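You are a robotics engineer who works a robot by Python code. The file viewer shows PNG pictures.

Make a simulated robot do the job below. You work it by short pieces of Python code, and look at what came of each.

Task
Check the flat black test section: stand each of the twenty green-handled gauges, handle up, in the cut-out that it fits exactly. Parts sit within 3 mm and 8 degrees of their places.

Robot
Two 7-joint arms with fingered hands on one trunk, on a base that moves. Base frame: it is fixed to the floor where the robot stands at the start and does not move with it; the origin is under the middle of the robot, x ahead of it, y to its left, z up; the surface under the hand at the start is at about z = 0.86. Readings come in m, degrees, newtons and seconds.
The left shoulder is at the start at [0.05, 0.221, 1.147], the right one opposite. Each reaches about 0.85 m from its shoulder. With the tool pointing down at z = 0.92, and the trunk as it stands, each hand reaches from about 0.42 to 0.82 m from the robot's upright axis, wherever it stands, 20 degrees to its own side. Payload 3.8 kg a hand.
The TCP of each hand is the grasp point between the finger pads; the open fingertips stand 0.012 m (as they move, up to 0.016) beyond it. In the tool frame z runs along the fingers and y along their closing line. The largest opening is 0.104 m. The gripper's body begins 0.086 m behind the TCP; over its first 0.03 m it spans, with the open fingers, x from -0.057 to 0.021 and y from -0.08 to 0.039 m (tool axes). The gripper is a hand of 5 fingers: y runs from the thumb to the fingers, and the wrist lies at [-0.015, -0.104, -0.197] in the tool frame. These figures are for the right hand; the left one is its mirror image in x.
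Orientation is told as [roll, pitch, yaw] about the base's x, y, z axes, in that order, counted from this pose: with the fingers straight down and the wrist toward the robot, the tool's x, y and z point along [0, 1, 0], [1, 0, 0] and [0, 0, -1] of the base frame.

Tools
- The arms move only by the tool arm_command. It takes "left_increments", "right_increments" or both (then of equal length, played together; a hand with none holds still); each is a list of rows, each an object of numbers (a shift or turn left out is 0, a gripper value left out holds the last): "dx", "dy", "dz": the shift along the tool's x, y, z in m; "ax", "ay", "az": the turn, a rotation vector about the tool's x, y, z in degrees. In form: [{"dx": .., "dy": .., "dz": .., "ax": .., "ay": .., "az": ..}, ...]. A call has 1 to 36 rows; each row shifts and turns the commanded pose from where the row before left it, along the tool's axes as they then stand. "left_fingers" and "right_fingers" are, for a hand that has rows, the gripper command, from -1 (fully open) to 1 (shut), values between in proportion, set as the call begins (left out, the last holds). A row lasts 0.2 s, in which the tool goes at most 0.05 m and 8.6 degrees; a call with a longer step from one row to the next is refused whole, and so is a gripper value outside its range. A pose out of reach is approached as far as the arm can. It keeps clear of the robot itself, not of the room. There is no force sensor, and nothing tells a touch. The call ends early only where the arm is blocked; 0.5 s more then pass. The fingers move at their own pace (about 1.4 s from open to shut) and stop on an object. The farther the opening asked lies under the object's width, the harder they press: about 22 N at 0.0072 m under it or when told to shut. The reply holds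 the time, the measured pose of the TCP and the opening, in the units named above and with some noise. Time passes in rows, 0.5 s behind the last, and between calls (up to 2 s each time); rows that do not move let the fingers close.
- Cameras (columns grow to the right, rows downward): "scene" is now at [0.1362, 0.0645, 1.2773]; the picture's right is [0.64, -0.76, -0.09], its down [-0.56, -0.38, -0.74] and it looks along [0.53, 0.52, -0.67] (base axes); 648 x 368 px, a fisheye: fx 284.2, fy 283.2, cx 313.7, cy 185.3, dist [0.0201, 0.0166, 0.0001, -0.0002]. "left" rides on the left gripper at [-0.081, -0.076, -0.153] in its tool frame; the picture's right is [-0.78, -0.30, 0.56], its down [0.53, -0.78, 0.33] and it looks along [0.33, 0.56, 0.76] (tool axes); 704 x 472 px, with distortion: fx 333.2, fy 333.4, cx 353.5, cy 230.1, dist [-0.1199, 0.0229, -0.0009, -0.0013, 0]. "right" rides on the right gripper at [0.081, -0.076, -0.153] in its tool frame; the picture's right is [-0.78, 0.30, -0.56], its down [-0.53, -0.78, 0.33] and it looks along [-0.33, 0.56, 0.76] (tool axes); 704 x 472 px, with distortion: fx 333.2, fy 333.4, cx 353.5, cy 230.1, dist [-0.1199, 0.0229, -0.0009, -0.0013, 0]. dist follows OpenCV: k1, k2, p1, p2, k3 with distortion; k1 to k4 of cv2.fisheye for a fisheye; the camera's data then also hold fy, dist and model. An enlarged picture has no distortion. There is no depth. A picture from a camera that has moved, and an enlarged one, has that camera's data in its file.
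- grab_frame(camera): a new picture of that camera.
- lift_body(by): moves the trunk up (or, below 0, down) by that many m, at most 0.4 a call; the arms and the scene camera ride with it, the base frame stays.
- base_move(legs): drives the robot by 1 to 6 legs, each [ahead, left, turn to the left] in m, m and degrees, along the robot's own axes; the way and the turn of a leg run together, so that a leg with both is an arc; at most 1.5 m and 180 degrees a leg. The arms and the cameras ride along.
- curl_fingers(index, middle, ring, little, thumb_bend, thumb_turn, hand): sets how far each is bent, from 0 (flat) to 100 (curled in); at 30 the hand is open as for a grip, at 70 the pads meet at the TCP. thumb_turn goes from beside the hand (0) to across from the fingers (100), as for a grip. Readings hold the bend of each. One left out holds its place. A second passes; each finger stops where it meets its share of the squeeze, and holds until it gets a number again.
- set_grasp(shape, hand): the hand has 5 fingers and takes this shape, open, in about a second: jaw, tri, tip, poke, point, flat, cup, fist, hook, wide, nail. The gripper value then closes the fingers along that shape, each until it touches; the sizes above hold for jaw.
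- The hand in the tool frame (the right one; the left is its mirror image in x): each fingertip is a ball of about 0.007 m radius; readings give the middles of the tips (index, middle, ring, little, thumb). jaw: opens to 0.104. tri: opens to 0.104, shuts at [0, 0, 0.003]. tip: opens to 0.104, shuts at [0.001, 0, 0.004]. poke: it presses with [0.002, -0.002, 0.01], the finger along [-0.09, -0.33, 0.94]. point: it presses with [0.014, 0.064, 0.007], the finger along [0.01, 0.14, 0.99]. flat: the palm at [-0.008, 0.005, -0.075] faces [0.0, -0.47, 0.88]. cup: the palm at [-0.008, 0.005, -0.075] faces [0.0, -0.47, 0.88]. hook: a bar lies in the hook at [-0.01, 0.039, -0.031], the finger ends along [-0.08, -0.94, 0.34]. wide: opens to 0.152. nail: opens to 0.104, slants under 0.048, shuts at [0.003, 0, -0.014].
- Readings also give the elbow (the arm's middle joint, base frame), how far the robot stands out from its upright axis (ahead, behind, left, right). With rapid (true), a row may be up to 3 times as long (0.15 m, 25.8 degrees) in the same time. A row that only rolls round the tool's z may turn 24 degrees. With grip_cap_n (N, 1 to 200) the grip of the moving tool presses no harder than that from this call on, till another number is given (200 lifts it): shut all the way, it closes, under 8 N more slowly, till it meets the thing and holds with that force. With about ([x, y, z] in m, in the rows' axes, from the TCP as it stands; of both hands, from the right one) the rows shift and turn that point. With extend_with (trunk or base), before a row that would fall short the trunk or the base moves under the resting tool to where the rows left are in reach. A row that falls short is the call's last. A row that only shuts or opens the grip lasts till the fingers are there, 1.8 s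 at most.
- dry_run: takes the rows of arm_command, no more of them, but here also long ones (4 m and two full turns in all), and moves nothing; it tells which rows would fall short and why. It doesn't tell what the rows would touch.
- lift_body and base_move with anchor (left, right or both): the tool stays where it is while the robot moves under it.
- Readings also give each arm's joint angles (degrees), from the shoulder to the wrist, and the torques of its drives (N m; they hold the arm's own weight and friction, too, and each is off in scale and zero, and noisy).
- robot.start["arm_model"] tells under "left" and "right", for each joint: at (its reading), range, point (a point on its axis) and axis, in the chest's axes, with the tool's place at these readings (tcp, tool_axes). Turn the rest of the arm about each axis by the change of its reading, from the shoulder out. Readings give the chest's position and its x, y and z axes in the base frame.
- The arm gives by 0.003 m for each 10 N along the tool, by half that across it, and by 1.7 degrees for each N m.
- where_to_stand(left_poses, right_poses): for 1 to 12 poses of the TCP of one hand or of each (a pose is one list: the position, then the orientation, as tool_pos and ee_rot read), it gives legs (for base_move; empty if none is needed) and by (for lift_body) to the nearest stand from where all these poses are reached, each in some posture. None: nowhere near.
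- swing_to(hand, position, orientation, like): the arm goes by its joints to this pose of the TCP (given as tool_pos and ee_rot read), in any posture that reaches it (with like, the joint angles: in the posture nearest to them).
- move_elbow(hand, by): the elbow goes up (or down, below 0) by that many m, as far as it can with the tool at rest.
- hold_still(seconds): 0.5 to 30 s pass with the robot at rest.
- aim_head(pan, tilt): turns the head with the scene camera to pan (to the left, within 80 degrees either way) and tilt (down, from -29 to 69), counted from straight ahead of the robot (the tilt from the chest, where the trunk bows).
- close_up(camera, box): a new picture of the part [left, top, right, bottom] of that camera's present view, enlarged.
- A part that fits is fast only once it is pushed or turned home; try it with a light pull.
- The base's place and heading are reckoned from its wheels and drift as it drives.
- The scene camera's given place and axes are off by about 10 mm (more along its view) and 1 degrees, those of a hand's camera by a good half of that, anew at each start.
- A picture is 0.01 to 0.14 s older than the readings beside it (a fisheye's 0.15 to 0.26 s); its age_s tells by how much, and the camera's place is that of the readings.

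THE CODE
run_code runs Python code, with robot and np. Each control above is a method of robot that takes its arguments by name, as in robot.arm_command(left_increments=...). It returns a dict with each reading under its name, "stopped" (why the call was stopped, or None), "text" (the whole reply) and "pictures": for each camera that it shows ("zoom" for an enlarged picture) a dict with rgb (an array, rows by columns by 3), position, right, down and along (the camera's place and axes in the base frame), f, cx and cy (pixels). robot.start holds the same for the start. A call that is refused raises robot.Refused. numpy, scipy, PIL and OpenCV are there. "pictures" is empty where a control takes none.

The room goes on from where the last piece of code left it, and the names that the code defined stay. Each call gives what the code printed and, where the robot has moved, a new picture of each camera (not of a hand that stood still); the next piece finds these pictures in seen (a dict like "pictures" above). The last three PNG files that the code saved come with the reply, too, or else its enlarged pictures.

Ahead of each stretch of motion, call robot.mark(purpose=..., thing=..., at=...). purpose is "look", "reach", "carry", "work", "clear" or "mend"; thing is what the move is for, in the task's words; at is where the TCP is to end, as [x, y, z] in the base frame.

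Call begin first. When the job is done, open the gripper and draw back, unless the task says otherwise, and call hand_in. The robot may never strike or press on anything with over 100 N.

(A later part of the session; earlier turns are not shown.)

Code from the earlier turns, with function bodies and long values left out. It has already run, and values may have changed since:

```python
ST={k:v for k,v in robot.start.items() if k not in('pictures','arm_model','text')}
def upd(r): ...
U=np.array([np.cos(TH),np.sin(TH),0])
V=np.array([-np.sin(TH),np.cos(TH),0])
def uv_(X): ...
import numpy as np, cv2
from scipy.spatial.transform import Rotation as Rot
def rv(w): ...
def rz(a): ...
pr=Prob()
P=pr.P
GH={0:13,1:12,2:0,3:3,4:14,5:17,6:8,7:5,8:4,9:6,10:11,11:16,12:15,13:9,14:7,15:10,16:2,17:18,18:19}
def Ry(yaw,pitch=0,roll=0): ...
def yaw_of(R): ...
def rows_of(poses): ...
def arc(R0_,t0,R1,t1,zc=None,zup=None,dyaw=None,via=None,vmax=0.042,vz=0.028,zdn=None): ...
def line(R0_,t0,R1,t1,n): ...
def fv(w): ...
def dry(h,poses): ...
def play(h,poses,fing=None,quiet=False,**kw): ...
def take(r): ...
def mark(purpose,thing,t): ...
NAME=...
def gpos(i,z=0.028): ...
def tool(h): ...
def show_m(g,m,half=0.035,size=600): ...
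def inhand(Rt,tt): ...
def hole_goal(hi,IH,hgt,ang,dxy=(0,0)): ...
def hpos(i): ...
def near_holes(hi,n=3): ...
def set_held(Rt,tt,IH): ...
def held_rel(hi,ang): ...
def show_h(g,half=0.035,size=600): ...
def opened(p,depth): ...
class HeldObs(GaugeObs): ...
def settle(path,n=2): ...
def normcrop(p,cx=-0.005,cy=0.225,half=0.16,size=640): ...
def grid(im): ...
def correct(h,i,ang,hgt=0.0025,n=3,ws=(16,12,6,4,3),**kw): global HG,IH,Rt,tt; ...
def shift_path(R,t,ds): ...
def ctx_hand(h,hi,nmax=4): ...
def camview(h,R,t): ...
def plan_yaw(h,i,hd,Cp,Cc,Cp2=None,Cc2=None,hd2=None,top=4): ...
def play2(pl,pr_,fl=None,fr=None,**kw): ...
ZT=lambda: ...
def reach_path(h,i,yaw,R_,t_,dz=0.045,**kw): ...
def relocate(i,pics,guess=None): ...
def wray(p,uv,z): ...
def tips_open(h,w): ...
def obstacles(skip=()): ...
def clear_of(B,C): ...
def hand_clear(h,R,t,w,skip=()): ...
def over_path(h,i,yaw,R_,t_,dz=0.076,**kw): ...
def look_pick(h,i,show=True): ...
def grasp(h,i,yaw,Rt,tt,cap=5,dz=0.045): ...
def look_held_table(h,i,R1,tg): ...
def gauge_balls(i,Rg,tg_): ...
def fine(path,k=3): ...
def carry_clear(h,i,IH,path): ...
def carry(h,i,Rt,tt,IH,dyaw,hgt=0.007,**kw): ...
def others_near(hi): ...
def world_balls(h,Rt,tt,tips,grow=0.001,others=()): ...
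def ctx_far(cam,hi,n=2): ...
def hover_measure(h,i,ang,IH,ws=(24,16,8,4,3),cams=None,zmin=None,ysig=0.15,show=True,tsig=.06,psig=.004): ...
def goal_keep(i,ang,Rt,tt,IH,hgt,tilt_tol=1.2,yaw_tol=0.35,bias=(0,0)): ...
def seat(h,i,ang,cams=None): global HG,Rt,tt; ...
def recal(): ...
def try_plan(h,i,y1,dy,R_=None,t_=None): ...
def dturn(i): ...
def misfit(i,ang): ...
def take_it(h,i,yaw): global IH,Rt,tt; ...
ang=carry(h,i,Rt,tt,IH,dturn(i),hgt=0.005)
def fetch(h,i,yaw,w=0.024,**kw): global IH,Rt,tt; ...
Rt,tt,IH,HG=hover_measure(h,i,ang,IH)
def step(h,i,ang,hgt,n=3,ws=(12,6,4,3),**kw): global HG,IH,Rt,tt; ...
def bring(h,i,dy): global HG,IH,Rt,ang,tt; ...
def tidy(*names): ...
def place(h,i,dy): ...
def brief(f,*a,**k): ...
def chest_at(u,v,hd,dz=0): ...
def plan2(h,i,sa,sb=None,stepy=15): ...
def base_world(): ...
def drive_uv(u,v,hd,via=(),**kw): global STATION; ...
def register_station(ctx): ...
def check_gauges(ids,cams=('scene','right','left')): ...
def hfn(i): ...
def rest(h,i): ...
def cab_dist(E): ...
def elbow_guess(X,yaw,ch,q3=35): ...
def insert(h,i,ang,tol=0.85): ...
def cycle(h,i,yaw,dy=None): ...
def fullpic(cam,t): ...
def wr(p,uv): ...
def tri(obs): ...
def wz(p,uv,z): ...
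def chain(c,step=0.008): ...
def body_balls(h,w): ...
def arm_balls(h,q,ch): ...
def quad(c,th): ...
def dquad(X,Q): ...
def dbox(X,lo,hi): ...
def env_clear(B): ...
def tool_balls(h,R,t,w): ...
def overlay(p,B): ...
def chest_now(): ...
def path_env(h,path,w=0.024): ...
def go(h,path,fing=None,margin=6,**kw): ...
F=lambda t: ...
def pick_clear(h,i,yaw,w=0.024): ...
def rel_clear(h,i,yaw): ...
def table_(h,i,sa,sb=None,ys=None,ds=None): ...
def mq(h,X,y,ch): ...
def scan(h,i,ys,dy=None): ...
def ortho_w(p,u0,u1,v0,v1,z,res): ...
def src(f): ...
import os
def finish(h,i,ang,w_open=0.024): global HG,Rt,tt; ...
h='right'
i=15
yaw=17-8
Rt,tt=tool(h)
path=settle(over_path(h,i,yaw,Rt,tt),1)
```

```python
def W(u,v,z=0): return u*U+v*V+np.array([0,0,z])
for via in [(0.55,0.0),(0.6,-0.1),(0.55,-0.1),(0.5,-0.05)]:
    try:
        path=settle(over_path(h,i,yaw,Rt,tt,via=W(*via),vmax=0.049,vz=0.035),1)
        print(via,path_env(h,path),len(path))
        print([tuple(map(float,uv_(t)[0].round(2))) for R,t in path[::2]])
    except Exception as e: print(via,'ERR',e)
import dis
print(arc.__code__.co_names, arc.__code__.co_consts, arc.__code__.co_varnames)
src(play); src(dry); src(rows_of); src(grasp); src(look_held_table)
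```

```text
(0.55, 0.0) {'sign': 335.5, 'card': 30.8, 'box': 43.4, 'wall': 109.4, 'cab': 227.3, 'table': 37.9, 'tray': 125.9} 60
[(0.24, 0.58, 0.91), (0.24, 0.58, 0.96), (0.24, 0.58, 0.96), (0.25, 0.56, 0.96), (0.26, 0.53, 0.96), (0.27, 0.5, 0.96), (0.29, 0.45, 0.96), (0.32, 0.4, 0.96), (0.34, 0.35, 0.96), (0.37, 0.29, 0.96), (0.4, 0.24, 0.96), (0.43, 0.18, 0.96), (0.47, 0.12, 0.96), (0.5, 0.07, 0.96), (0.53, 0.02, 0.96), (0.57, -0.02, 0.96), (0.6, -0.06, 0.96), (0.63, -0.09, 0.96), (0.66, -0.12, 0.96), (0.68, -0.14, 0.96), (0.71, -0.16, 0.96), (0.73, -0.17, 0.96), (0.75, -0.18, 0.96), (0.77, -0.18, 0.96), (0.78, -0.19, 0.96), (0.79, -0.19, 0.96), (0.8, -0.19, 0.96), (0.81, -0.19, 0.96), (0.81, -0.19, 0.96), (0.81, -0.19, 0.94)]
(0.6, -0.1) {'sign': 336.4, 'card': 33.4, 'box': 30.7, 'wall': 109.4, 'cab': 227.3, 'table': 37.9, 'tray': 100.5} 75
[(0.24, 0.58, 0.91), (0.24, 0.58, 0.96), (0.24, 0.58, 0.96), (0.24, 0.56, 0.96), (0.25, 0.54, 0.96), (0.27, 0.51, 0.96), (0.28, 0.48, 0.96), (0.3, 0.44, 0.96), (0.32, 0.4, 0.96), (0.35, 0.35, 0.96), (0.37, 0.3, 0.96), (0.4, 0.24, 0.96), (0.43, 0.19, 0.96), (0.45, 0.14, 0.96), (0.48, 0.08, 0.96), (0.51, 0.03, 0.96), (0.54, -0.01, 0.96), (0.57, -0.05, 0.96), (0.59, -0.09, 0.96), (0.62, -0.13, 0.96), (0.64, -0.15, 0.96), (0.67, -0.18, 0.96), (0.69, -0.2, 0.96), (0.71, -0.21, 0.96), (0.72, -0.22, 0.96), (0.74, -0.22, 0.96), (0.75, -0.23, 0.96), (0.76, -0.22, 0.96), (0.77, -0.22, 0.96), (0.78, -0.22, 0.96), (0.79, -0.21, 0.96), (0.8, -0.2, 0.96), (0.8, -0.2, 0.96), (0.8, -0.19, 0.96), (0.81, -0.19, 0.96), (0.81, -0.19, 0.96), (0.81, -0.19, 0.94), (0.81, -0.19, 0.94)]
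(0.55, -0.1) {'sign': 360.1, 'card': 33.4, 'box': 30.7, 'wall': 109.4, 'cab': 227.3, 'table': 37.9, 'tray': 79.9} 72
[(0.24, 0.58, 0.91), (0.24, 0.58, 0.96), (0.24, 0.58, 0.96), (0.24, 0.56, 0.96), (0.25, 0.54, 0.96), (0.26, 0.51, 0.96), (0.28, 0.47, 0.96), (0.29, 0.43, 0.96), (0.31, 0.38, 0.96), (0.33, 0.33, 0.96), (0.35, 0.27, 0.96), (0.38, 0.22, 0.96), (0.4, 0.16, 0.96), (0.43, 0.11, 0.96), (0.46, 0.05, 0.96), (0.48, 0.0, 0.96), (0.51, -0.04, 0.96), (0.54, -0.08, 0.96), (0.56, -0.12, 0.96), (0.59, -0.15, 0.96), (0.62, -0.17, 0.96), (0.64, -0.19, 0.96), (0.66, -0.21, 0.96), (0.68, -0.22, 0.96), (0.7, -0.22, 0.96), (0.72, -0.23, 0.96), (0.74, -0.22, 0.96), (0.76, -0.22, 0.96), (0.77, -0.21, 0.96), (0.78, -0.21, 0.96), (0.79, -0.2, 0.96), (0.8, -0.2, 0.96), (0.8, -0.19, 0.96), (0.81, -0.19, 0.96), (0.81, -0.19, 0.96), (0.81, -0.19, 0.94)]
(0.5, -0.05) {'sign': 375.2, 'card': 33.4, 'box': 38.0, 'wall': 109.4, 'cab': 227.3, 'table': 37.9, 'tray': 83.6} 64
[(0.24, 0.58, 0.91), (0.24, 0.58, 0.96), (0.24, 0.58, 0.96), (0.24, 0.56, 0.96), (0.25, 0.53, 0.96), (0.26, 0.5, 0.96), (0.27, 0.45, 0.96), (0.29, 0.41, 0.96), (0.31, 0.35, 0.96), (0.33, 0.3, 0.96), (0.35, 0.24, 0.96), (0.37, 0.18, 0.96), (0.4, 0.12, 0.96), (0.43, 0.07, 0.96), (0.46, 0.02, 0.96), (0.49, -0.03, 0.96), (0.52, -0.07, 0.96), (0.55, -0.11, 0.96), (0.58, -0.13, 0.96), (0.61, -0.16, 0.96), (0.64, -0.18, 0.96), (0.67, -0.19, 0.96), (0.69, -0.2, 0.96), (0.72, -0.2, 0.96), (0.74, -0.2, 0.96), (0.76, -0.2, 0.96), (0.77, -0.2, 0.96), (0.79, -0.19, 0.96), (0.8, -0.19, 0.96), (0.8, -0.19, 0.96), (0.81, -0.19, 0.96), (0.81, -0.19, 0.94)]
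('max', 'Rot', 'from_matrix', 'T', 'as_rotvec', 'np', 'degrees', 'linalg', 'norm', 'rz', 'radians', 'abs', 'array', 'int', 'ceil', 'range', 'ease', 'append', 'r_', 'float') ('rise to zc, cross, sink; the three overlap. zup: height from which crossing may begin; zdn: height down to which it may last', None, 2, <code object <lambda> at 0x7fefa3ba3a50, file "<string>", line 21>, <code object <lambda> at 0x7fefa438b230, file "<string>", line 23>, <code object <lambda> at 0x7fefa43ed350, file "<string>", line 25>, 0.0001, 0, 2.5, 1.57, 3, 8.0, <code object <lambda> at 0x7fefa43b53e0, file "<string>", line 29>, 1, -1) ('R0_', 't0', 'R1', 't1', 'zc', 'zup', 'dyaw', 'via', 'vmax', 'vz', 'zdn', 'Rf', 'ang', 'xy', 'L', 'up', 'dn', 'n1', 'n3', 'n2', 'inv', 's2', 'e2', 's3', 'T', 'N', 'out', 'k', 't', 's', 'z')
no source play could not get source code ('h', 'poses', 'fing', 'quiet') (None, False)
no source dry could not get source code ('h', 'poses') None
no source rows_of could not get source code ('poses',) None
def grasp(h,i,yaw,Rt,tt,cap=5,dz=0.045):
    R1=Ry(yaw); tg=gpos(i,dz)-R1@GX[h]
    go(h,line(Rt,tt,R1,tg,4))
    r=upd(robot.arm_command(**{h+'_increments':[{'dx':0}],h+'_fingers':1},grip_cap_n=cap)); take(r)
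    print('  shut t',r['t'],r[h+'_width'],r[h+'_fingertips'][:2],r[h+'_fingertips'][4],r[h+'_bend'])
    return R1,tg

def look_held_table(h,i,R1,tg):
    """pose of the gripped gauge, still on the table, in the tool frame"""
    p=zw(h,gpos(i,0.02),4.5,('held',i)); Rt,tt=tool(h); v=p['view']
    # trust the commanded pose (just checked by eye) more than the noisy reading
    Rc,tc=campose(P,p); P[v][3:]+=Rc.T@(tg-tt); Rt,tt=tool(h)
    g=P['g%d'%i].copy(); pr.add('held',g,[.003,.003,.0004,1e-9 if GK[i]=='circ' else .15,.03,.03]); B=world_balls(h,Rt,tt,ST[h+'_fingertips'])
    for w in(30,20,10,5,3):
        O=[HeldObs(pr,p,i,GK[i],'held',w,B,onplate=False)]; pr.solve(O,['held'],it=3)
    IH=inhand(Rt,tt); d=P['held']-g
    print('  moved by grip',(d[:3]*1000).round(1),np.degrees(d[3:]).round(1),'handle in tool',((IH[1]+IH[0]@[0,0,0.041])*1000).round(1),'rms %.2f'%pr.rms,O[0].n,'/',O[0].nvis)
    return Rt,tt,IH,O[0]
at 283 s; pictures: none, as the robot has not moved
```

```python
from scipy.interpolate import CubicSpline
def sweep(R0_,t0,R1,t1,zc=None,zup=None,zdn=None,dyaw=None,via=(),vmax=0.047,vz=0.028,acc=0.014,zvia=None,rspan=(0.0,1.0)):
    """rise, cross along a smooth curve through the via points, sink; even speed"""
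    zc=max(t0[2],t1[2]) if zc is None else zc; zup=zc if zup is None else zup; zdn=zc if zdn is None else zdn
    pts=np.array([t0[:2]]+[np.array(v)[:2] for v in via]+[t1[:2]]); d=np.r_[0,np.cumsum(np.linalg.norm(np.diff(pts,axis=0),axis=1))]
    cs=CubicSpline(d,pts,bc_type='natural'); ss=np.linspace(0,d[-1],600); xy=cs(ss); L=np.r_[0,np.cumsum(np.linalg.norm(np.diff(xy,axis=0),axis=1))]; Lt=L[-1]
    za=max(t0[2],min(zup,zc)); zb=max(t1[2],min(zdn,zc))
    ra=min(max(2.0*(zc-za),1e-4),Lt*0.45); rb=min(max(2.0*(zc-zb),1e-4),Lt*0.45)
    qa=np.sqrt(1-(1-np.clip(L/ra,0,1))**2); qb=np.sqrt(1-(1-np.clip((Lt-L)/rb,0,1))**2)
    z=np.minimum(za+(zc-za)*qa,zb+(zc-zb)*qb) if True else 0
    z=np.where(L<ra,za+(zc-za)*qa,np.where(Lt-L<rb,zb+(zc-zb)*qb,zc))
    if zvia is not None: z=z+zvia(L/Lt)
    A=np.c_[np.tile(t0[:2],(30,1)),np.linspace(t0[2],za,30)]; B=np.c_[np.tile(t1[:2],(30,1)),np.linspace(zb,t1[2],30)]
    X=np.vstack([A,np.c_[xy,z],B]); f=np.r_[np.zeros(30),L/Lt,np.ones(30)]
    f=np.clip((f-rspan[0])/(rspan[1]-rspan[0]),0,1); f=f*f*(3-2*f)*0.6+0.4*f
    Rz_=rz(np.radians(dyaw)) if dyaw is not None else np.eye(3); w=Rot.from_matrix(R1@(Rz_@R0_).T).as_rotvec(); tot=abs(dyaw or 0)+np.degrees(np.linalg.norm(w))
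    keep=np.r_[True,np.linalg.norm(np.diff(X,axis=0),axis=1)>1e-7]; X=X[keep]; f=f[keep]
    ds=np.linalg.norm(np.diff(X,axis=0),axis=1); T=np.diff(X,axis=0)/ds[:,None]
    v=vmax+(vz-vmax)*np.abs(T[:,2]); v=np.minimum(v,7.5*ds/np.maximum(np.diff(f)*tot,1e-9)); v=np.r_[0,np.minimum(v[:-1],v[1:]),0]
    for k in range(1,len(v)): v[k]=min(v[k],np.sqrt(v[k-1]**2+2*acc*ds[k-1]))
    for k in range(len(v)-2,-1,-1): v[k]=min(v[k],np.sqrt(v[k+1]**2+2*acc*0.7*ds[k]))
    tm=np.r_[0,np.cumsum(2*ds/(v[:-1]+v[1:]))]; N=int(np.ceil(tm[-1])); out=[]
    for t in np.linspace(0,tm[-1],N+1):
        s=np.interp(t,tm,f); out.append((rv(w*s)@rz(np.radians((dyaw or 0)*s))@R0_,np.array([np.interp(t,tm,X[:,j]) for j in range(3)])))
    out[0]=(R0_,t0); out[-1]=(R1,t1); return out
arc0=arc
def arc(R0_,t0,R1,t1,**kw):
    if 'vias' in kw: kw['via']=kw.pop('vias'); return sweep(R0_,t0,R1,t1,**kw)
    return arc0(R0_,t0,R1,t1,**kw)
def showp(path): print(len(path)-1,[tuple(map(float,uv_(t)[0].round(2)))+(round(yaw_of(R)-17),) for R,t in path])
for via in [(0.58,0.05),(0.6,0.0)]:
    path=settle(over_path(h,i,yaw,Rt,tt,vias=[W(*via)]),1)
    print(via,path_env(h,path)); showp(path); print(dry(h,path)['text'][:200]); print(min(hand_clear(h,R,t,0.024) for R,t in fine(path)))
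```

```text
(0.58, 0.05) {'sign': 302.8, 'card': -2.4, 'box': 43.4, 'wall': 109.4, 'cab': 227.3, 'table': 37.9, 'tray': 178.2}
27 [(0.24, 0.58, 0.91, 37), (0.24, 0.58, 0.92, 37), (0.24, 0.58, 0.94, 37), (0.24, 0.57, 0.96, 37), (0.27, 0.53, 0.96, 36), (0.29, 0.49, 0.96, 34), (0.31, 0.45, 0.96, 32), (0.34, 0.41, 0.96, 30), (0.36, 0.37, 0.96, 28), (0.38, 0.33, 0.96, 25), (0.41, 0.29, 0.96, 23), (0.43, 0.25, 0.96, 20), (0.46, 0.21, 0.96, 17), (0.49, 0.17, 0.96, 14), (0.52, 0.13, 0.96, 12), (0.54, 0.09, 0.96, 9), (0.57, 0.06, 0.96, 6), (0.6, 0.02, 0.96, 3), (0.64, -0.01, 0.96, 1), (0.67, -0.05, 0.96, -1), (0.7, -0.08, 0.96, -3), (0.73, -0.11, 0.96, -5), (0.76, -0.15, 0.96, -7), (0.79, -0.17, 0.96, -7), (0.8, -0.19, 0.96, -8), (0.81, -0.19, 0.94, -8), (0.81, -0.19, 0.94, -8), (0.81, -0.19, 0.94, -8)]
every row is in reach
right fingertips at the last pose, as now bent (base frame): [[0.846, 0.065, 0.938], [0.849, 0.047, 0.938], [0.826, 0.028, 0.999], [0.827, 0.016, 1.005], [0.809, 0.05, 0.939]]
(np.float64(0.0063144631014772235), 11)
(0.6, 0.0) {'sign': 319.2, 'card': -1.7, 'box': 43.4, 'wall': 109.4, 'cab': 227.3, 'table': 37.9, 'tray': 168.1}
28 [(0.24, 0.58, 0.91, 37), (0.24, 0.58, 0.92, 37), (0.24, 0.58, 0.94, 37), (0.24, 0.57, 0.96, 37), (0.26, 0.53, 0.96, 36), (0.28, 0.49, 0.96, 34), (0.3, 0.45, 0.96, 33), (0.32, 0.41, 0.96, 31), (0.34, 0.37, 0.96, 29), (0.37, 0.33, 0.96, 26), (0.39, 0.29, 0.96, 24), (0.41, 0.25, 0.96, 21), (0.44, 0.22, 0.96, 18), (0.46, 0.18, 0.96, 16), (0.49, 0.14, 0.96, 13), (0.51, 0.1, 0.96, 10), (0.54, 0.07, 0.96, 8), (0.57, 0.03, 0.96, 5), (0.6, -0.0, 0.96, 3), (0.63, -0.03, 0.96, 0), (0.67, -0.06, 0.96, -2), (0.7, -0.1, 0.96, -4), (0.73, -0.13, 0.96, -5), (0.76, -0.15, 0.96, -7), (0.79, -0.17, 0.96, -8), (0.81, -0.19, 0.96, -8), (0.81, -0.19, 0.94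, -8), (0.81, -0.19, 0.94, -8), (0.81, -0.19, 0.94, -8)]
right hand would fall short: row 12, 13 (row 12: joint 4 at its end (1 is at the shoulder); short by 0.046 m and 3.0 degrees; another posture of the arm reaches the last pose; with extend_with the rob
(np.float64(0.0063144631014772235), 11)
at 283 s; pictures: scene
```

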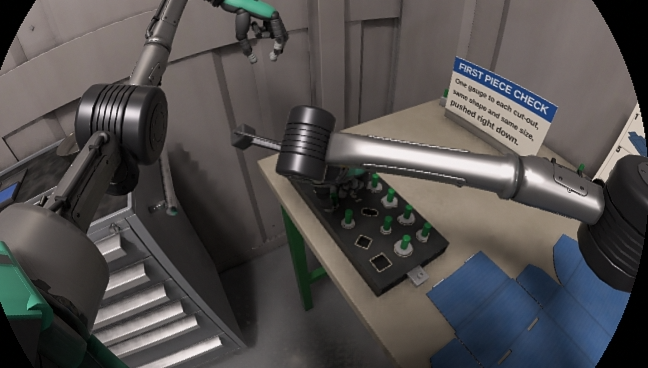

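```python
for via in [[(0.51,0.18),(0.68,-0.14)],[(0.53,0.17),(0.67,-0.13)]]:
    path=settle(over_path(h,i,yaw,Rt,tt,vias=[W(*v) for v in via]),1)
    print(via,path_env(h,path)); showp(path); print(dry(h,path)['text'][:160]); print(min(hand_clear(h,R,t,0.024) for R,t in fine(path)))
```

```text
[(0.51, 0.18), (0.68, -0.14)] {'sign': 262.5, 'card': 26.5, 'box': 43.4, 'wall': 109.4, 'cab': 227.3, 'table': 37.9, 'tray': 127.5}
28 [(0.24, 0.58, 0.91, 37), (0.24, 0.58, 0.92, 37), (0.24, 0.58, 0.94, 37), (0.25, 0.57, 0.96, 37), (0.27, 0.54, 0.96, 36), (0.3, 0.5, 0.96, 34), (0.33, 0.47, 0.96, 33), (0.36, 0.43, 0.96, 31), (0.39, 0.39, 0.96, 28), (0.42, 0.35, 0.96, 26), (0.44, 0.32, 0.96, 24), (0.46, 0.28, 0.96, 21), (0.49, 0.23, 0.96, 18), (0.5, 0.19, 0.96, 16), (0.52, 0.15, 0.96, 13), (0.54, 0.11, 0.96, 10), (0.55, 0.06, 0.96, 8), (0.57, 0.02, 0.96, 5), (0.59, -0.02, 0.96, 3), (0.61, -0.06, 0.96, 0), (0.64, -0.1, 0.96, -2), (0.67, -0.13, 0.96, -4), (0.71, -0.16, 0.96, -5), (0.75, -0.17, 0.96, -7), (0.78, -0.18, 0.96, -7), (0.8, -0.19, 0.96, -8), (0.81, -0.19, 0.94, -8), (0.81, -0.19, 0.94, -8), (0.81, -0.19, 0.94, -8)]
every row is in reach
right fingertips at the last pose, as now bent (base frame): [[0.846, 0.065, 0.938], [0.849, 0.047, 0.938], [0.826, 0.027, 0.999], [0.827,
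(np.float64(0.0063144631014772235), 11)
[(0.53, 0.17), (0.67, -0.13)] {'sign': 247.9, 'card': 25.1, 'box': 43.4, 'wall': 109.4, 'cab': 227.3, 'table': 37.9, 'tray': 129.8}
28 [(0.24, 0.58, 0.91, 37), (0.24, 0.58, 0.92, 37), (0.24, 0.58, 0.94, 37), (0.25, 0.57, 0.96, 37), (0.28, 0.54, 0.96, 36), (0.31, 0.51, 0.96, 34), (0.34, 0.47, 0.96, 33), (0.37, 0.44, 0.96, 31), (0.4, 0.4, 0.96, 28), (0.43, 0.36, 0.96, 26), (0.45, 0.32, 0.96, 24), (0.48, 0.28, 0.96, 21), (0.5, 0.24, 0.96, 18), (0.52, 0.2, 0.96, 16), (0.53, 0.16, 0.96, 13), (0.55, 0.11, 0.96, 10), (0.56, 0.07, 0.96, 8), (0.58, 0.03, 0.96, 5), (0.59, -0.02, 0.96, 3), (0.61, -0.06, 0.96, 0), (0.64, -0.1, 0.96, -2), (0.67, -0.13, 0.96, -4), (0.71, -0.15, 0.96, -5), (0.75, -0.17, 0.96, -7), (0.78, -0.18, 0.96, -7), (0.8, -0.19, 0.96, -8), (0.81, -0.19, 0.94, -8), (0.81, -0.19, 0.94, -8), (0.81, -0.19, 0.94, -8)]
every row is in reach
right fingertips at the last pose, as now bent (base frame): [[0.846, 0.065, 0.938], [0.849, 0.047, 0.938], [0.826, 0.028, 0.999], [0.827,
(np.float64(0.0063144631014772235), 11)
at 283 s; pictures: scene
```

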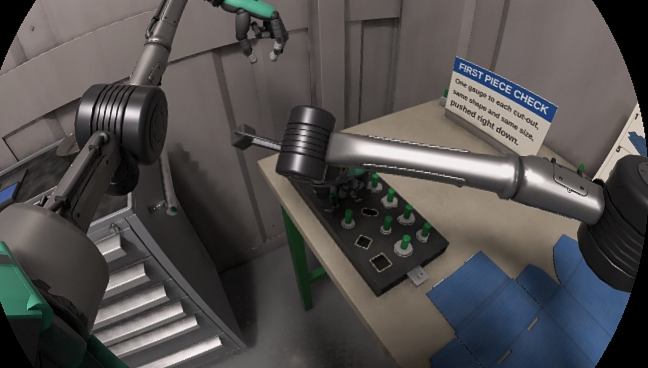

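```python
VIA15=[W(0.51,0.18),W(0.68,-0.14)]
for f in os.listdir('.'):
    if f.endswith('.png'): os.remove(f)
fetch('right',15,17-8,vias=VIA15)
```

```text
reach gauge 15 clearance on the way 6.3 (g11), at the grasp 122.5 (g16)
  right 28 rows t=289.7 stop=None err [2.2 3.1 4.5] w 0.0228 q [  96.   87.  -89.   51.  -98.   53. -166.]
  handle in tool frame [-4.4 -1.9 37.4] view [ 0.2 -1.9 -0.2 -2.4  0.4  0.6] rms 0.73 132 / 138
  right 4 rows t=290.7 stop=None err [ 0.2 -2.5  2.5] w 0.0228 q [  92.   87.  -91.   51.  -95.   48. -164.]
  shut t 292.2 0.0029 [[0.0085, 0.0042, 0.0061], [-0.0093, 0.0094, 0.0045]] [0.0002, -0.0105, 0.0035] [69.0, 68.0, 98.0, 99.0, 67.0, 100.0]
  moved by grip [-0.3 -1.8 -0. ] [ 1.5 -0.9  0. ] handle in tool [-1.  -0.5  4. ] rms 0.54 75 / 80
at 292 s; pictures: scene, right, p.png
```

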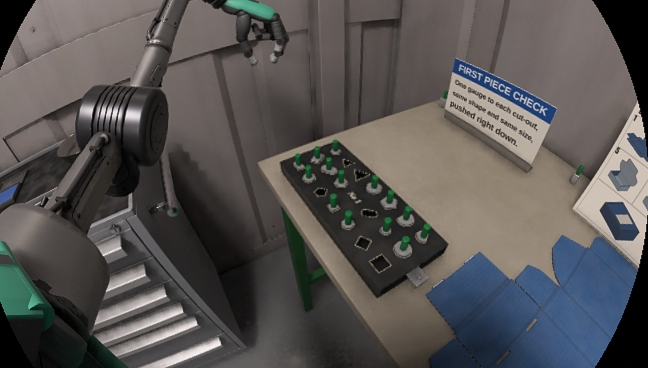

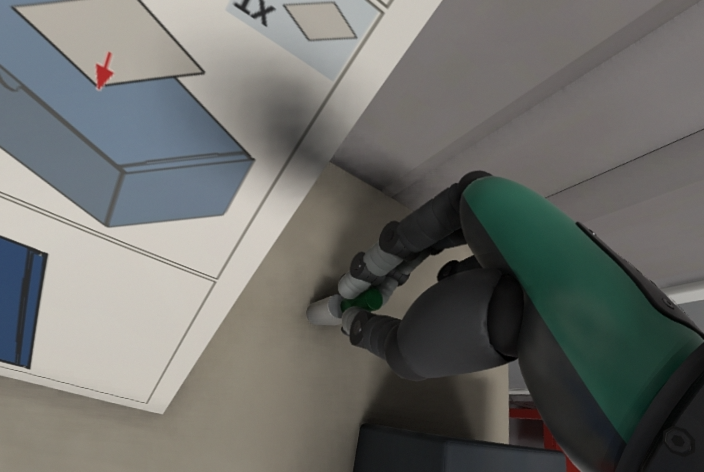

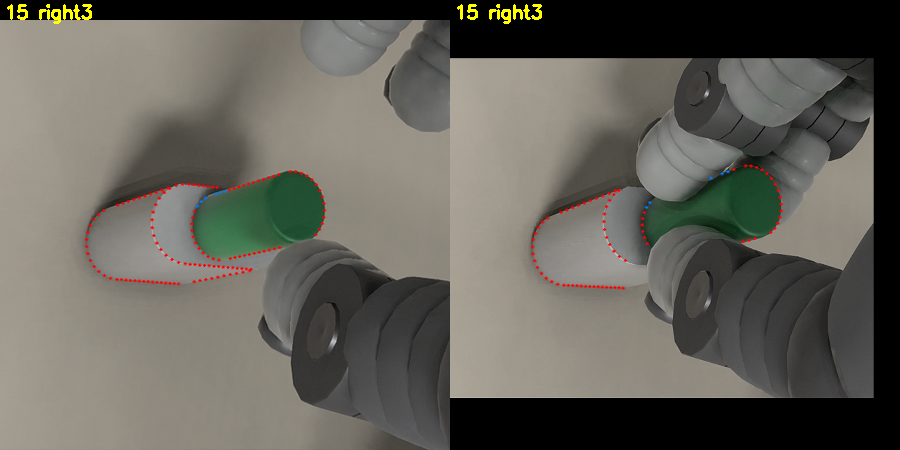

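```python
def bring(h,i,dy,**kw):
    global Rt,tt,IH,HG,ang
    ang=carry(h,i,Rt,tt,IH,dy,hgt=0.0072,**kw); Rt,tt,IH,HG=hover_measure(h,i,ang,IH); print('  misfit %.2f'%misfit(i,ang))
    assert all(g.n>0.55*g.nvis for g in HG[:1]) and pr.rms<1.25
def place(h,i,dy,**kw):
    bring(h,i,dy,**kw); insert(h,i,ang); os.replace('a.png','e.png'); finish(h,i,ang); tidy('e.png','a.png')
    if os.path.exists('p.png'): os.remove('p.png')
os.remove('p.png')
bring('right',15,dturn(15),vias=VIA15[::-1])
```

```text
carry: yaw 9 -> 40, clearance 19.2 mm to gauge 8
  right 29 rows t=299.0 stop=None err [ 2.2  0.3 -3.2] w 0.0018 q [  99.    4.  -92.   93. -126.   98.  -76.]
  reg 0.19 [567, 809, 267] pred [ 1.09  0.35  3.64 -0.25 -0.04 -0.23]
  MEAS [ 1.33 -0.24  1.56  0.66 -1.87  2.15] sd [0.04 0.03 0.05] [0.2 0.1 0.1] rms 0.86 [(63, 78), (93, 107), (72, 81)]
  misfit 1.38
at 299 s; pictures: scene, right, a.png
```

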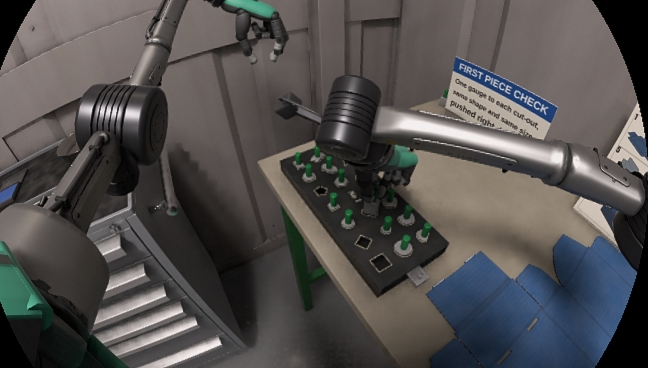

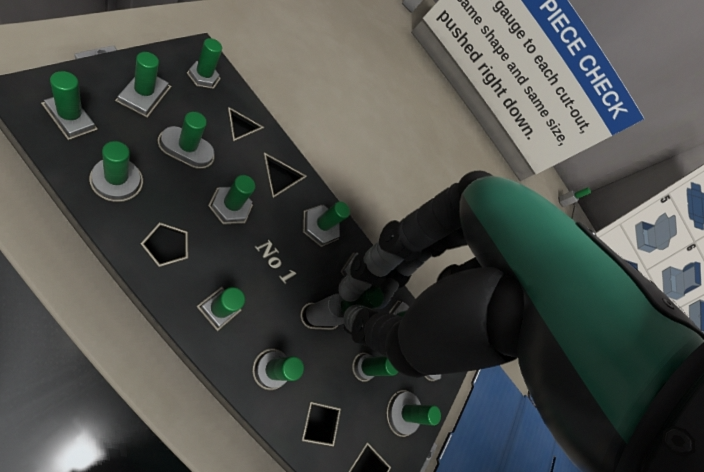

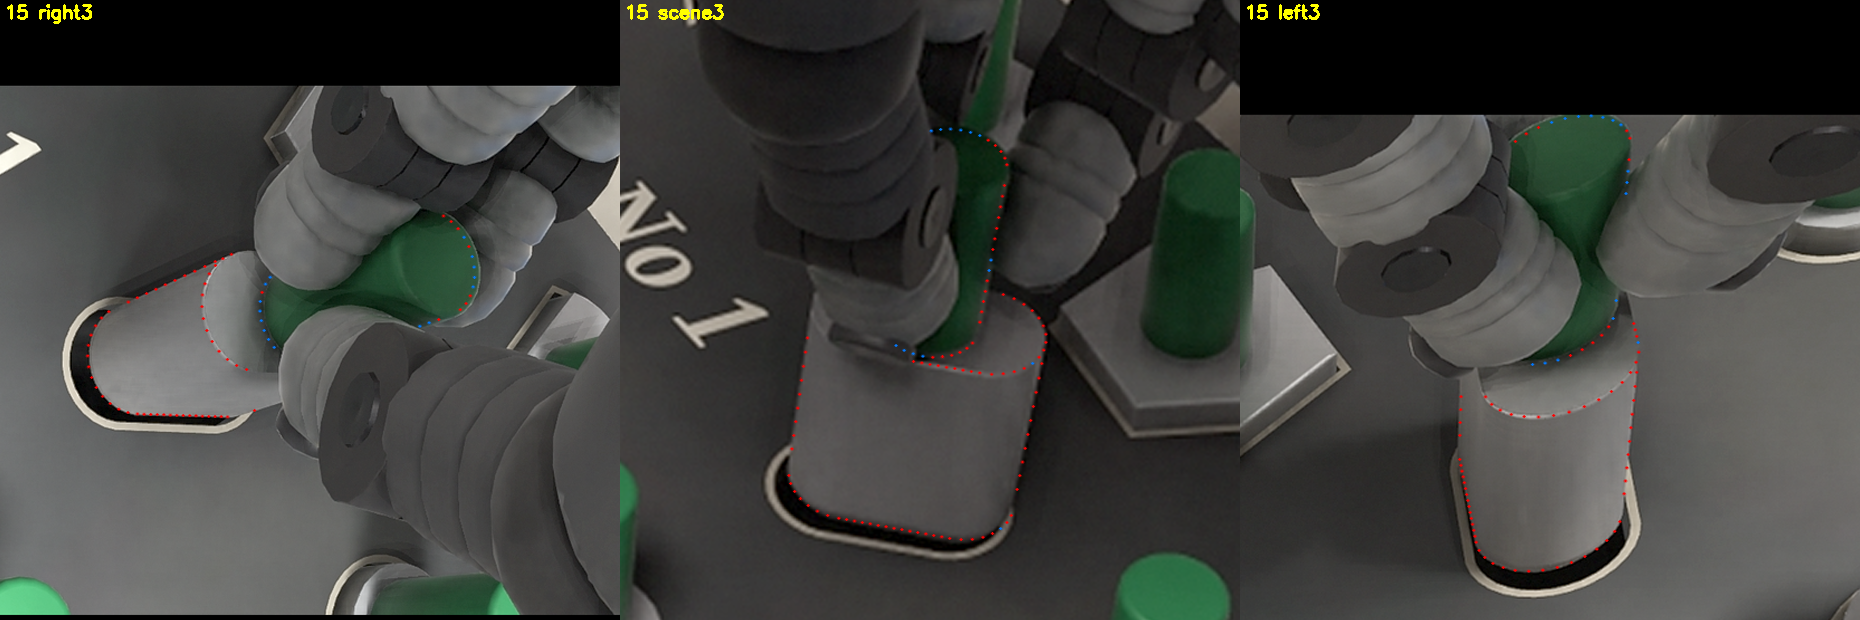

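```python
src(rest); brief(rest,'right',15)
```

```text
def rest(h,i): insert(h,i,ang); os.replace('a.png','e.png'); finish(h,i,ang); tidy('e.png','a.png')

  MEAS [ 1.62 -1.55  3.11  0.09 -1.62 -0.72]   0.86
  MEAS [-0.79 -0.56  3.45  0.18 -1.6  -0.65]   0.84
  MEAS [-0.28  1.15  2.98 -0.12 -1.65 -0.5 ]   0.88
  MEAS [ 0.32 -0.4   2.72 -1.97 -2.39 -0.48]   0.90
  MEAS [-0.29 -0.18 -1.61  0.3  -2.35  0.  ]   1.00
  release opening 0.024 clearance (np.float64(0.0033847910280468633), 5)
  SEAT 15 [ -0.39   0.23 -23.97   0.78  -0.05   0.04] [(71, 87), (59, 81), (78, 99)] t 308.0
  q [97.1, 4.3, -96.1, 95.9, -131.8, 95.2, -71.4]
at 308 s; pictures: scene, right, sum.png
```

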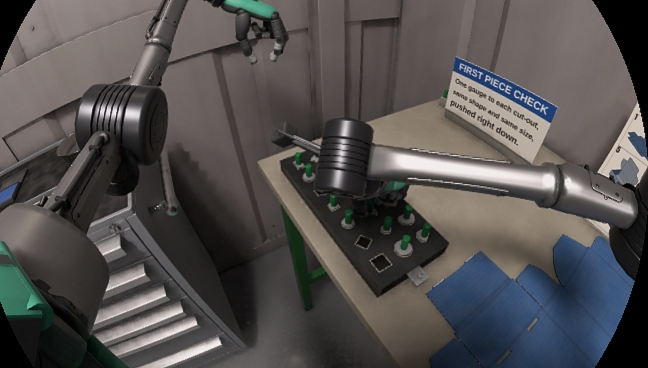

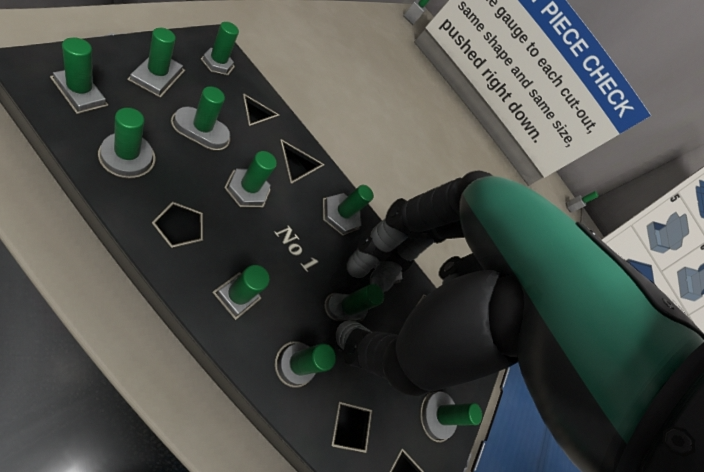

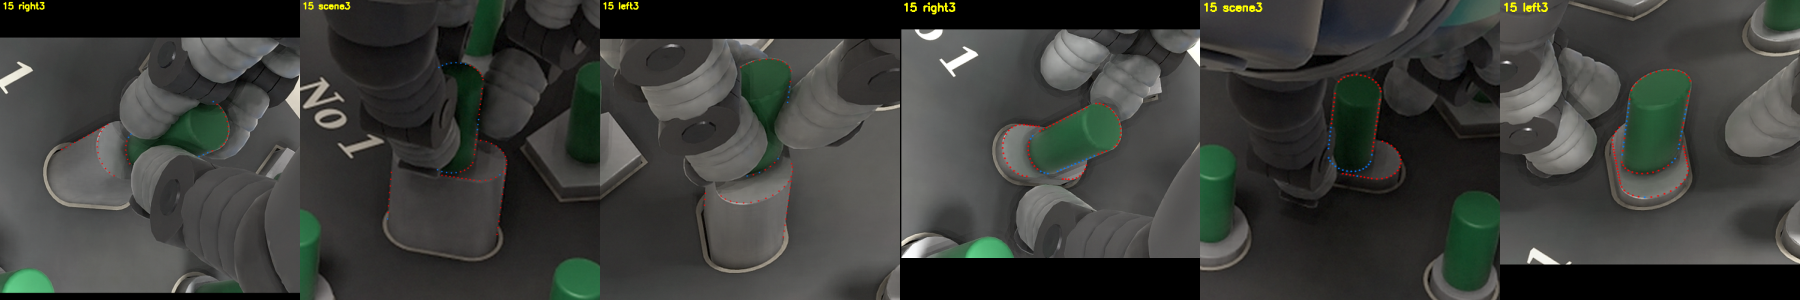

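```python
for f in os.listdir('.'):
    if f.endswith('.png'): os.remove(f)
h='right'; i=16; yaw=17-15; dy=dturn(16)%120; print(dy)
VIA16=[W(0.51,0.2)]
Rt,tt=tool(h); path=settle(over_path(h,i,yaw,Rt,tt,vias=VIA16),1)
print(path_env(h,path)); showp(path); d=dry(h,path)['text']; print(d[:160])
# the whole plan, by dry run
zc=ZT()+0.123; A=gpos(i,0.045); Hh=hpos(GH[i])+[0,0,0.021]; R1=Ry(yaw); R2=Ry(yaw+dy); up=lambda t:np.r_[t[:2],zc]
poses=[(Rt,tt),(Rt,up(tt)),(Ry(yaw+20),up(VIA16[0])),(R1,up(A)),(R1,A),(R1,up(A)),(Ry(yaw+dy/2),up(VIA16[0])),(R2,up(Hh)),(R2,Hh)]
t=robot.dry_run(**{h+'_increments':rows_of(poses)})['text']; print(t[:200])
if d.startswith('every') and t.startswith('every'): fetch(h,i,yaw,vias=VIA16)
```

```text
59.10284957984754
{'sign': 261.6, 'card': 81.7, 'box': 82.0, 'wall': 277.0, 'cab': 275.7, 'table': 38.9, 'tray': 101.5}
23 [(0.28, 0.54, 0.91, 24), (0.28, 0.54, 0.92, 24), (0.28, 0.54, 0.94, 24), (0.29, 0.52, 0.96, 24), (0.32, 0.49, 0.96, 22), (0.35, 0.45, 0.96, 20), (0.37, 0.42, 0.96, 18), (0.4, 0.38, 0.96, 16), (0.43, 0.34, 0.96, 13), (0.45, 0.3, 0.96, 10), (0.48, 0.26, 0.96, 7), (0.5, 0.22, 0.96, 4), (0.52, 0.18, 0.96, 1), (0.54, 0.14, 0.96, -2), (0.56, 0.1, 0.96, -5), (0.58, 0.05, 0.96, -7), (0.59, 0.01, 0.96, -10), (0.61, -0.03, 0.96, -12), (0.62, -0.07, 0.96, -13), (0.63, -0.11, 0.96, -14), (0.64, -0.13, 0.96, -15), (0.64, -0.13, 0.94, -15), (0.64, -0.13, 0.94, -15), (0.64, -0.13, 0.94, -15)]
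every row is in reach
right fingertips at the last pose, as now bent (base frame): [[0.671, 0.067, 0.932], [0.671, 0.05, 0.932], [0.646, 0.032, 0.992], [0.645, 
every row is in reach
right fingertips at the last pose, as now bent (base frame): [[0.132, 0.718, 0.907], [0.147, 0.71, 0.907], [0.149, 0.679, 0.967], [0.158, 0.673, 0.973], [0.121, 0.68, 0.908]]
reach gauge 16 clearance on the way 2.6 (g5), at the grasp 71.6 (g17)
  right 23 rows t=313.5 stop=None err [ 2.4  1.2 -1.1] w 0.0248 q [ 100.  118.  -93.  110. -120.   65. -126.]
  handle in tool frame [-2.3 -2.5 32.2] view [ 0.5  0.3 -0.6 -1.9 -0.   1. ] rms 0.77 121 / 127
  right 4 rows t=314.8 stop=None err [-0.5 -0.1  0.6] w 0.0248 q [  98.  118.  -96.  110. -122.   61. -123.]
  shut t 316.1 0.0065 [[0.0091, 0.0073, 0.004], [-0.0078, 0.0092, 0.0041]] [0.0, -0.011, 0.0016] [70.0, 69.0, 97.0, 98.0, 66.0, 100.0]
  moved by grip [-0.5 -1.3  0. ] [-1.7 -0.   0.4] handle in tool [-1.3 -0.2  4. ] rms 0.57 84 / 100
at 316 s; pictures: scene, right, p.png
```

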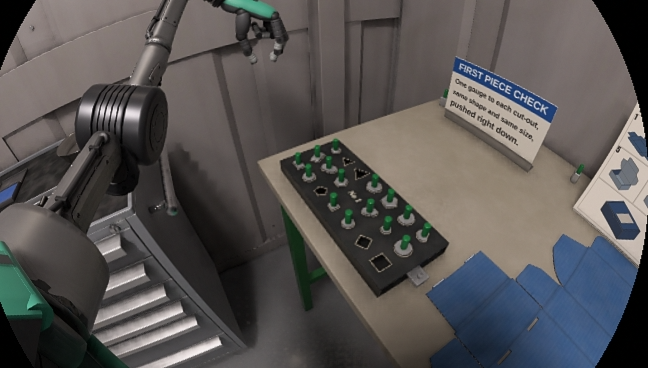

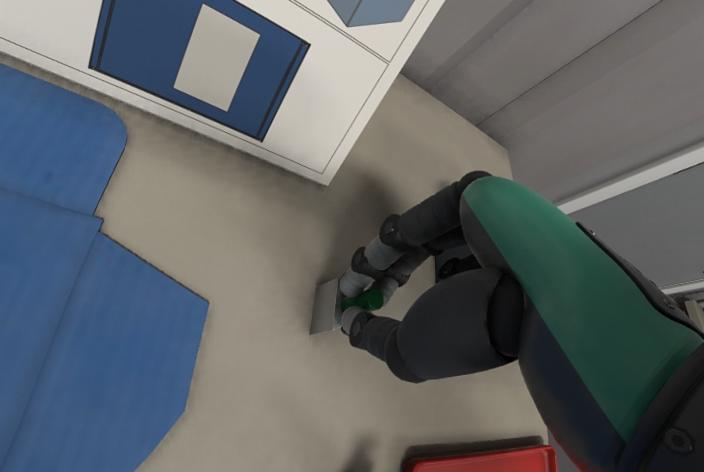

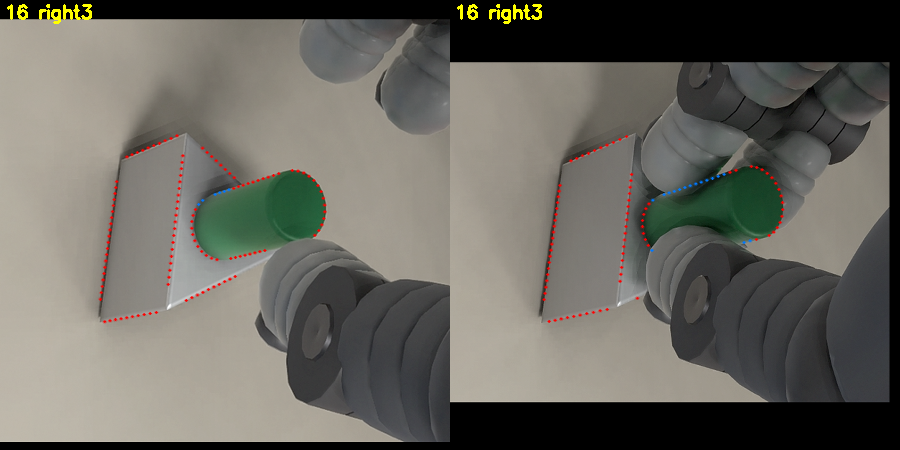

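```python
def bring(h,i,dy,hgt=0.0078,**kw):
    global Rt,tt,IH,HG,ang
    ang=carry(h,i,Rt,tt,IH,dy,hgt=hgt,**kw); Rt,tt,IH,HG=hover_measure(h,i,ang,IH); print('  misfit %.2f'%misfit(i,ang))
    assert all(g.n>0.55*g.nvis for g in HG[:1]) and pr.rms<1.25
os.remove('p.png')
bring('right',16,dy,vias=VIA16)
```

```text
carry: yaw 2 -> 63, clearance 19.4 mm to gauge 13
  right 27 rows t=322.2 stop=None err [-2.1 -1.8  1.9] w 0.005 q [  98.   -2.  -91.   70. -125.   75. -109.]
  reg 0.24 [587, 1100, 284] pred [-2.02 -1.98  8.53 -0.19 -0.01  0.05]
  MEAS [-1.71 -2.58  7.26 -3.69 -1.56  0.52] sd [0.04 0.04 0.05] [0.1 0.1 0.1] rms 0.98 [(83, 97), (80, 109), (85, 94)]
  misfit 2.89
at 322 s; pictures: scene, right, a.png
```

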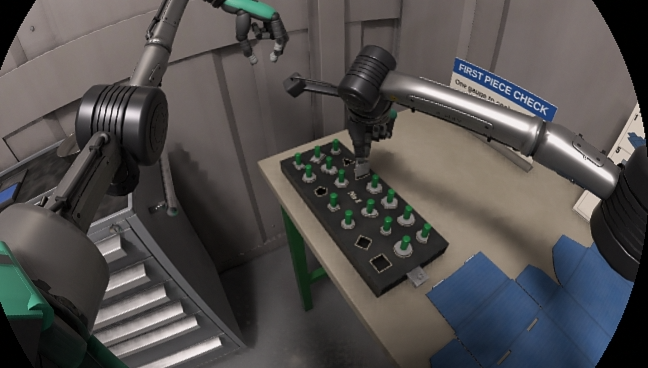

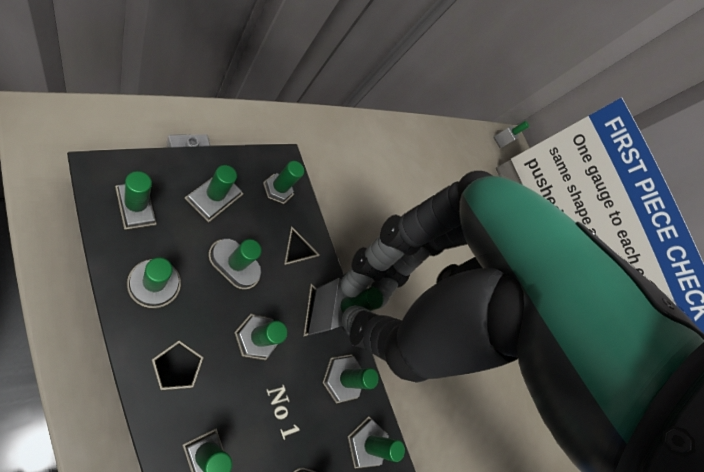

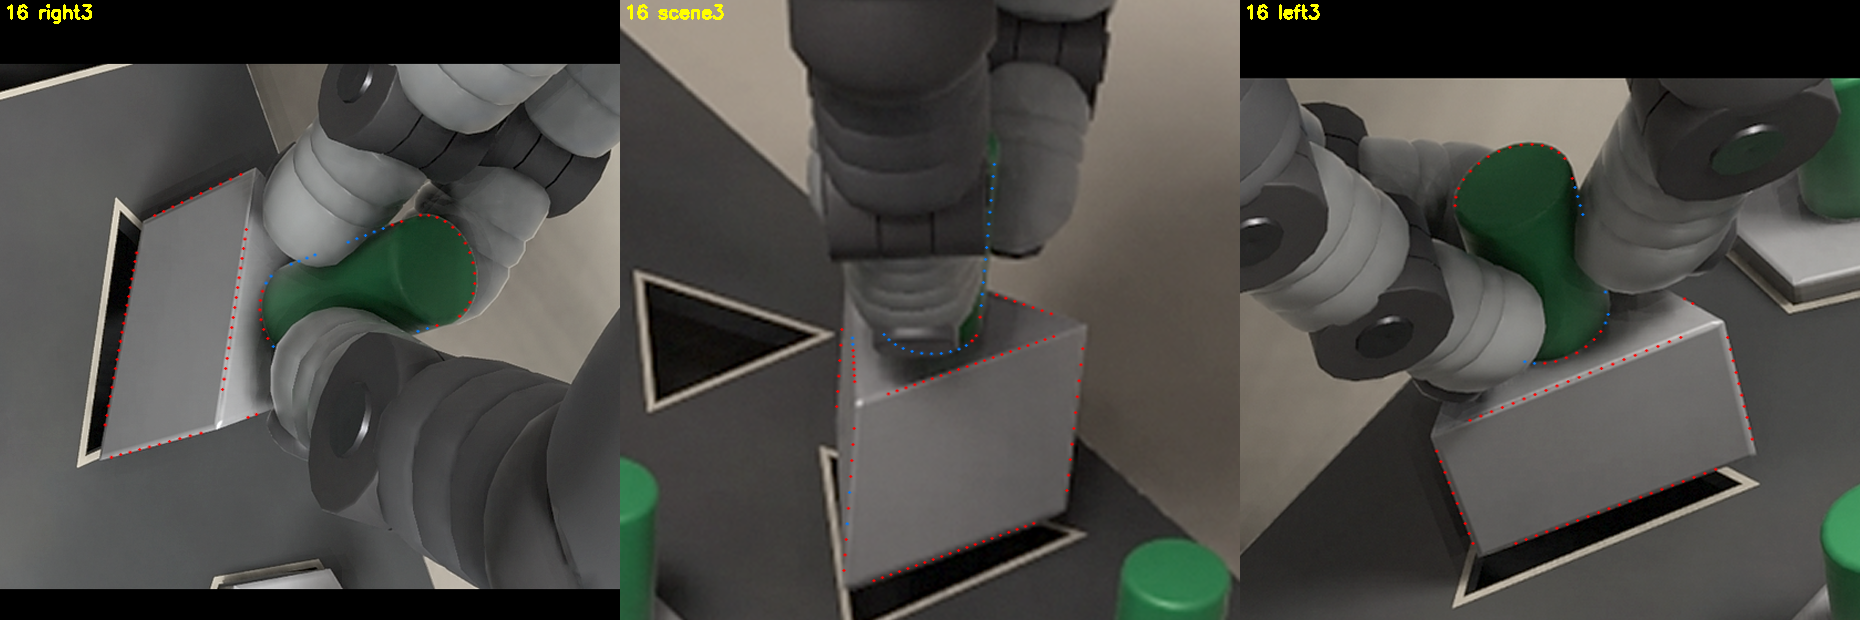

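```python
brief(rest,'right',16)
```

```text
MEAS [-0.46 -0.77  3.94  0.03 -0.34  0.28]   0.98
  MEAS [-0.17 -0.15 -1.99  0.   -0.24  0.43]   0.98
  release opening 0.024 clearance (np.float64(0.015137304065092613), 3)
  SEAT 16 [ -0.23  -0.12 -24.12  -0.44  -0.05   0.17] [(65, 89), (12, 12), (76, 100)] t 328.0
  q [95.4, -0.2, -93.2, 71.1, -127.6, 69.6, -110.1]
at 328 s; pictures: scene, right, sum.png
```

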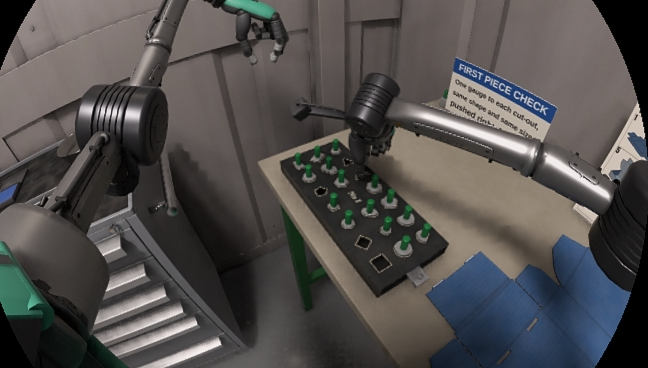

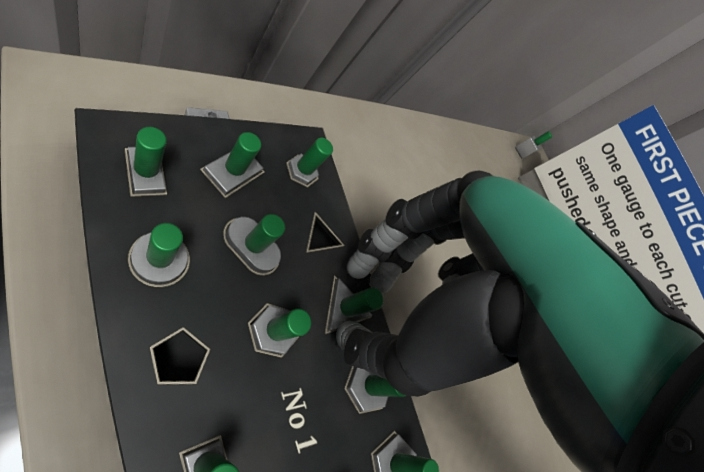

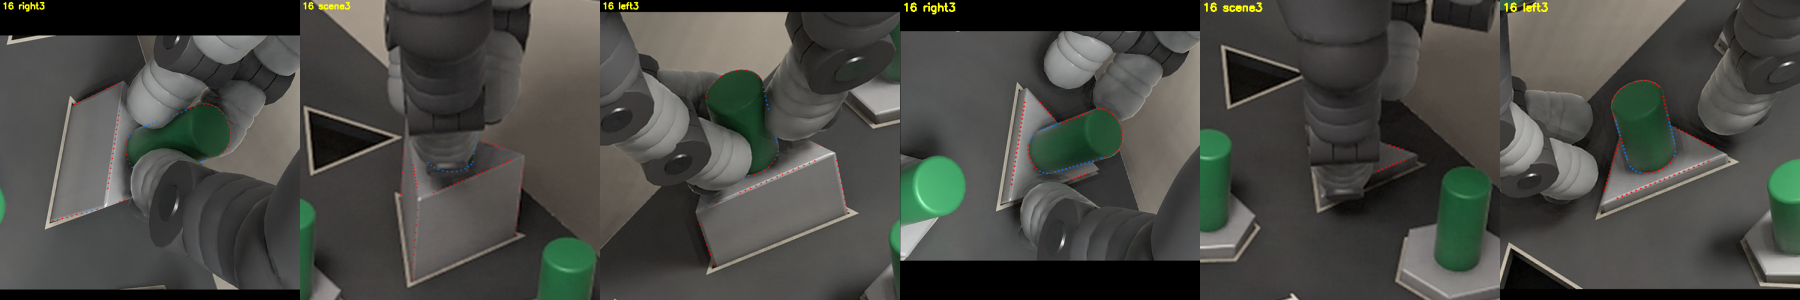

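```python
for f in os.listdir('.'):
    if f.endswith('.png'): os.remove(f)
def try_via(h,i,yaw,dy,vias,vias2=None):
    Rt,tt=tool(h); zc=ZT()+0.123; A=gpos(i,0.045); Hh=hpos(GH[i])+[0,0,0.021]; R1=Ry(yaw); R2=Ry(yaw+dy); up=lambda t:np.r_[t[:2],zc]; y0=yaw_of(Rt)
    vias2=vias[::-1] if vias2 is None else vias2
    poses=[(Rt,tt),(Rt,up(tt))]+[(Ry(y0+(yaw-y0)*(k+1)/(len(vias)+1)),up(v)) for k,v in enumerate(vias)]+[(R1,up(A)),(R1,A),(R1,up(A))]+[(Ry(yaw+dy*(k+1)/(len(vias2)+1)),up(v)) for k,v in enumerate(vias2)]+[(R2,up(Hh)),(R2,Hh)]
    return robot.dry_run(**{h+'_increments':rows_of(poses)})['text'].split('\n')[0][:170]
h='right'; i=17; VIA17=[W(0.5,0.2)]
for y in(-35,-25,-15,-10,-5):
    for dy in(dturn(17)+90,):
        print(y,round(y+dy),try_via(h,i,17+y,dy,VIA17),rel_clear(h,i,17+y+dy),pick_clear(h,i,17+y))
print(ST['right_elbow'],ST['stands out'])
```

```text
-35 26 every row is in reach 6.7 (21.9, 'tray')
-25 36 every row is in reach 8.1 (23.3, 'tray')
-15 46 every row is in reach 10.5 (25.1, 'tray')
-10 51 every row is in reach 9.2 (26.1, 'tray')
-5 56 every row is in reach 8.1 (27.2, 'tray')
[0.2781, 0.3175, 1.1331] [0.694, 0.366, 0.507, 0.337]
at 328 s; pictures: scene
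```

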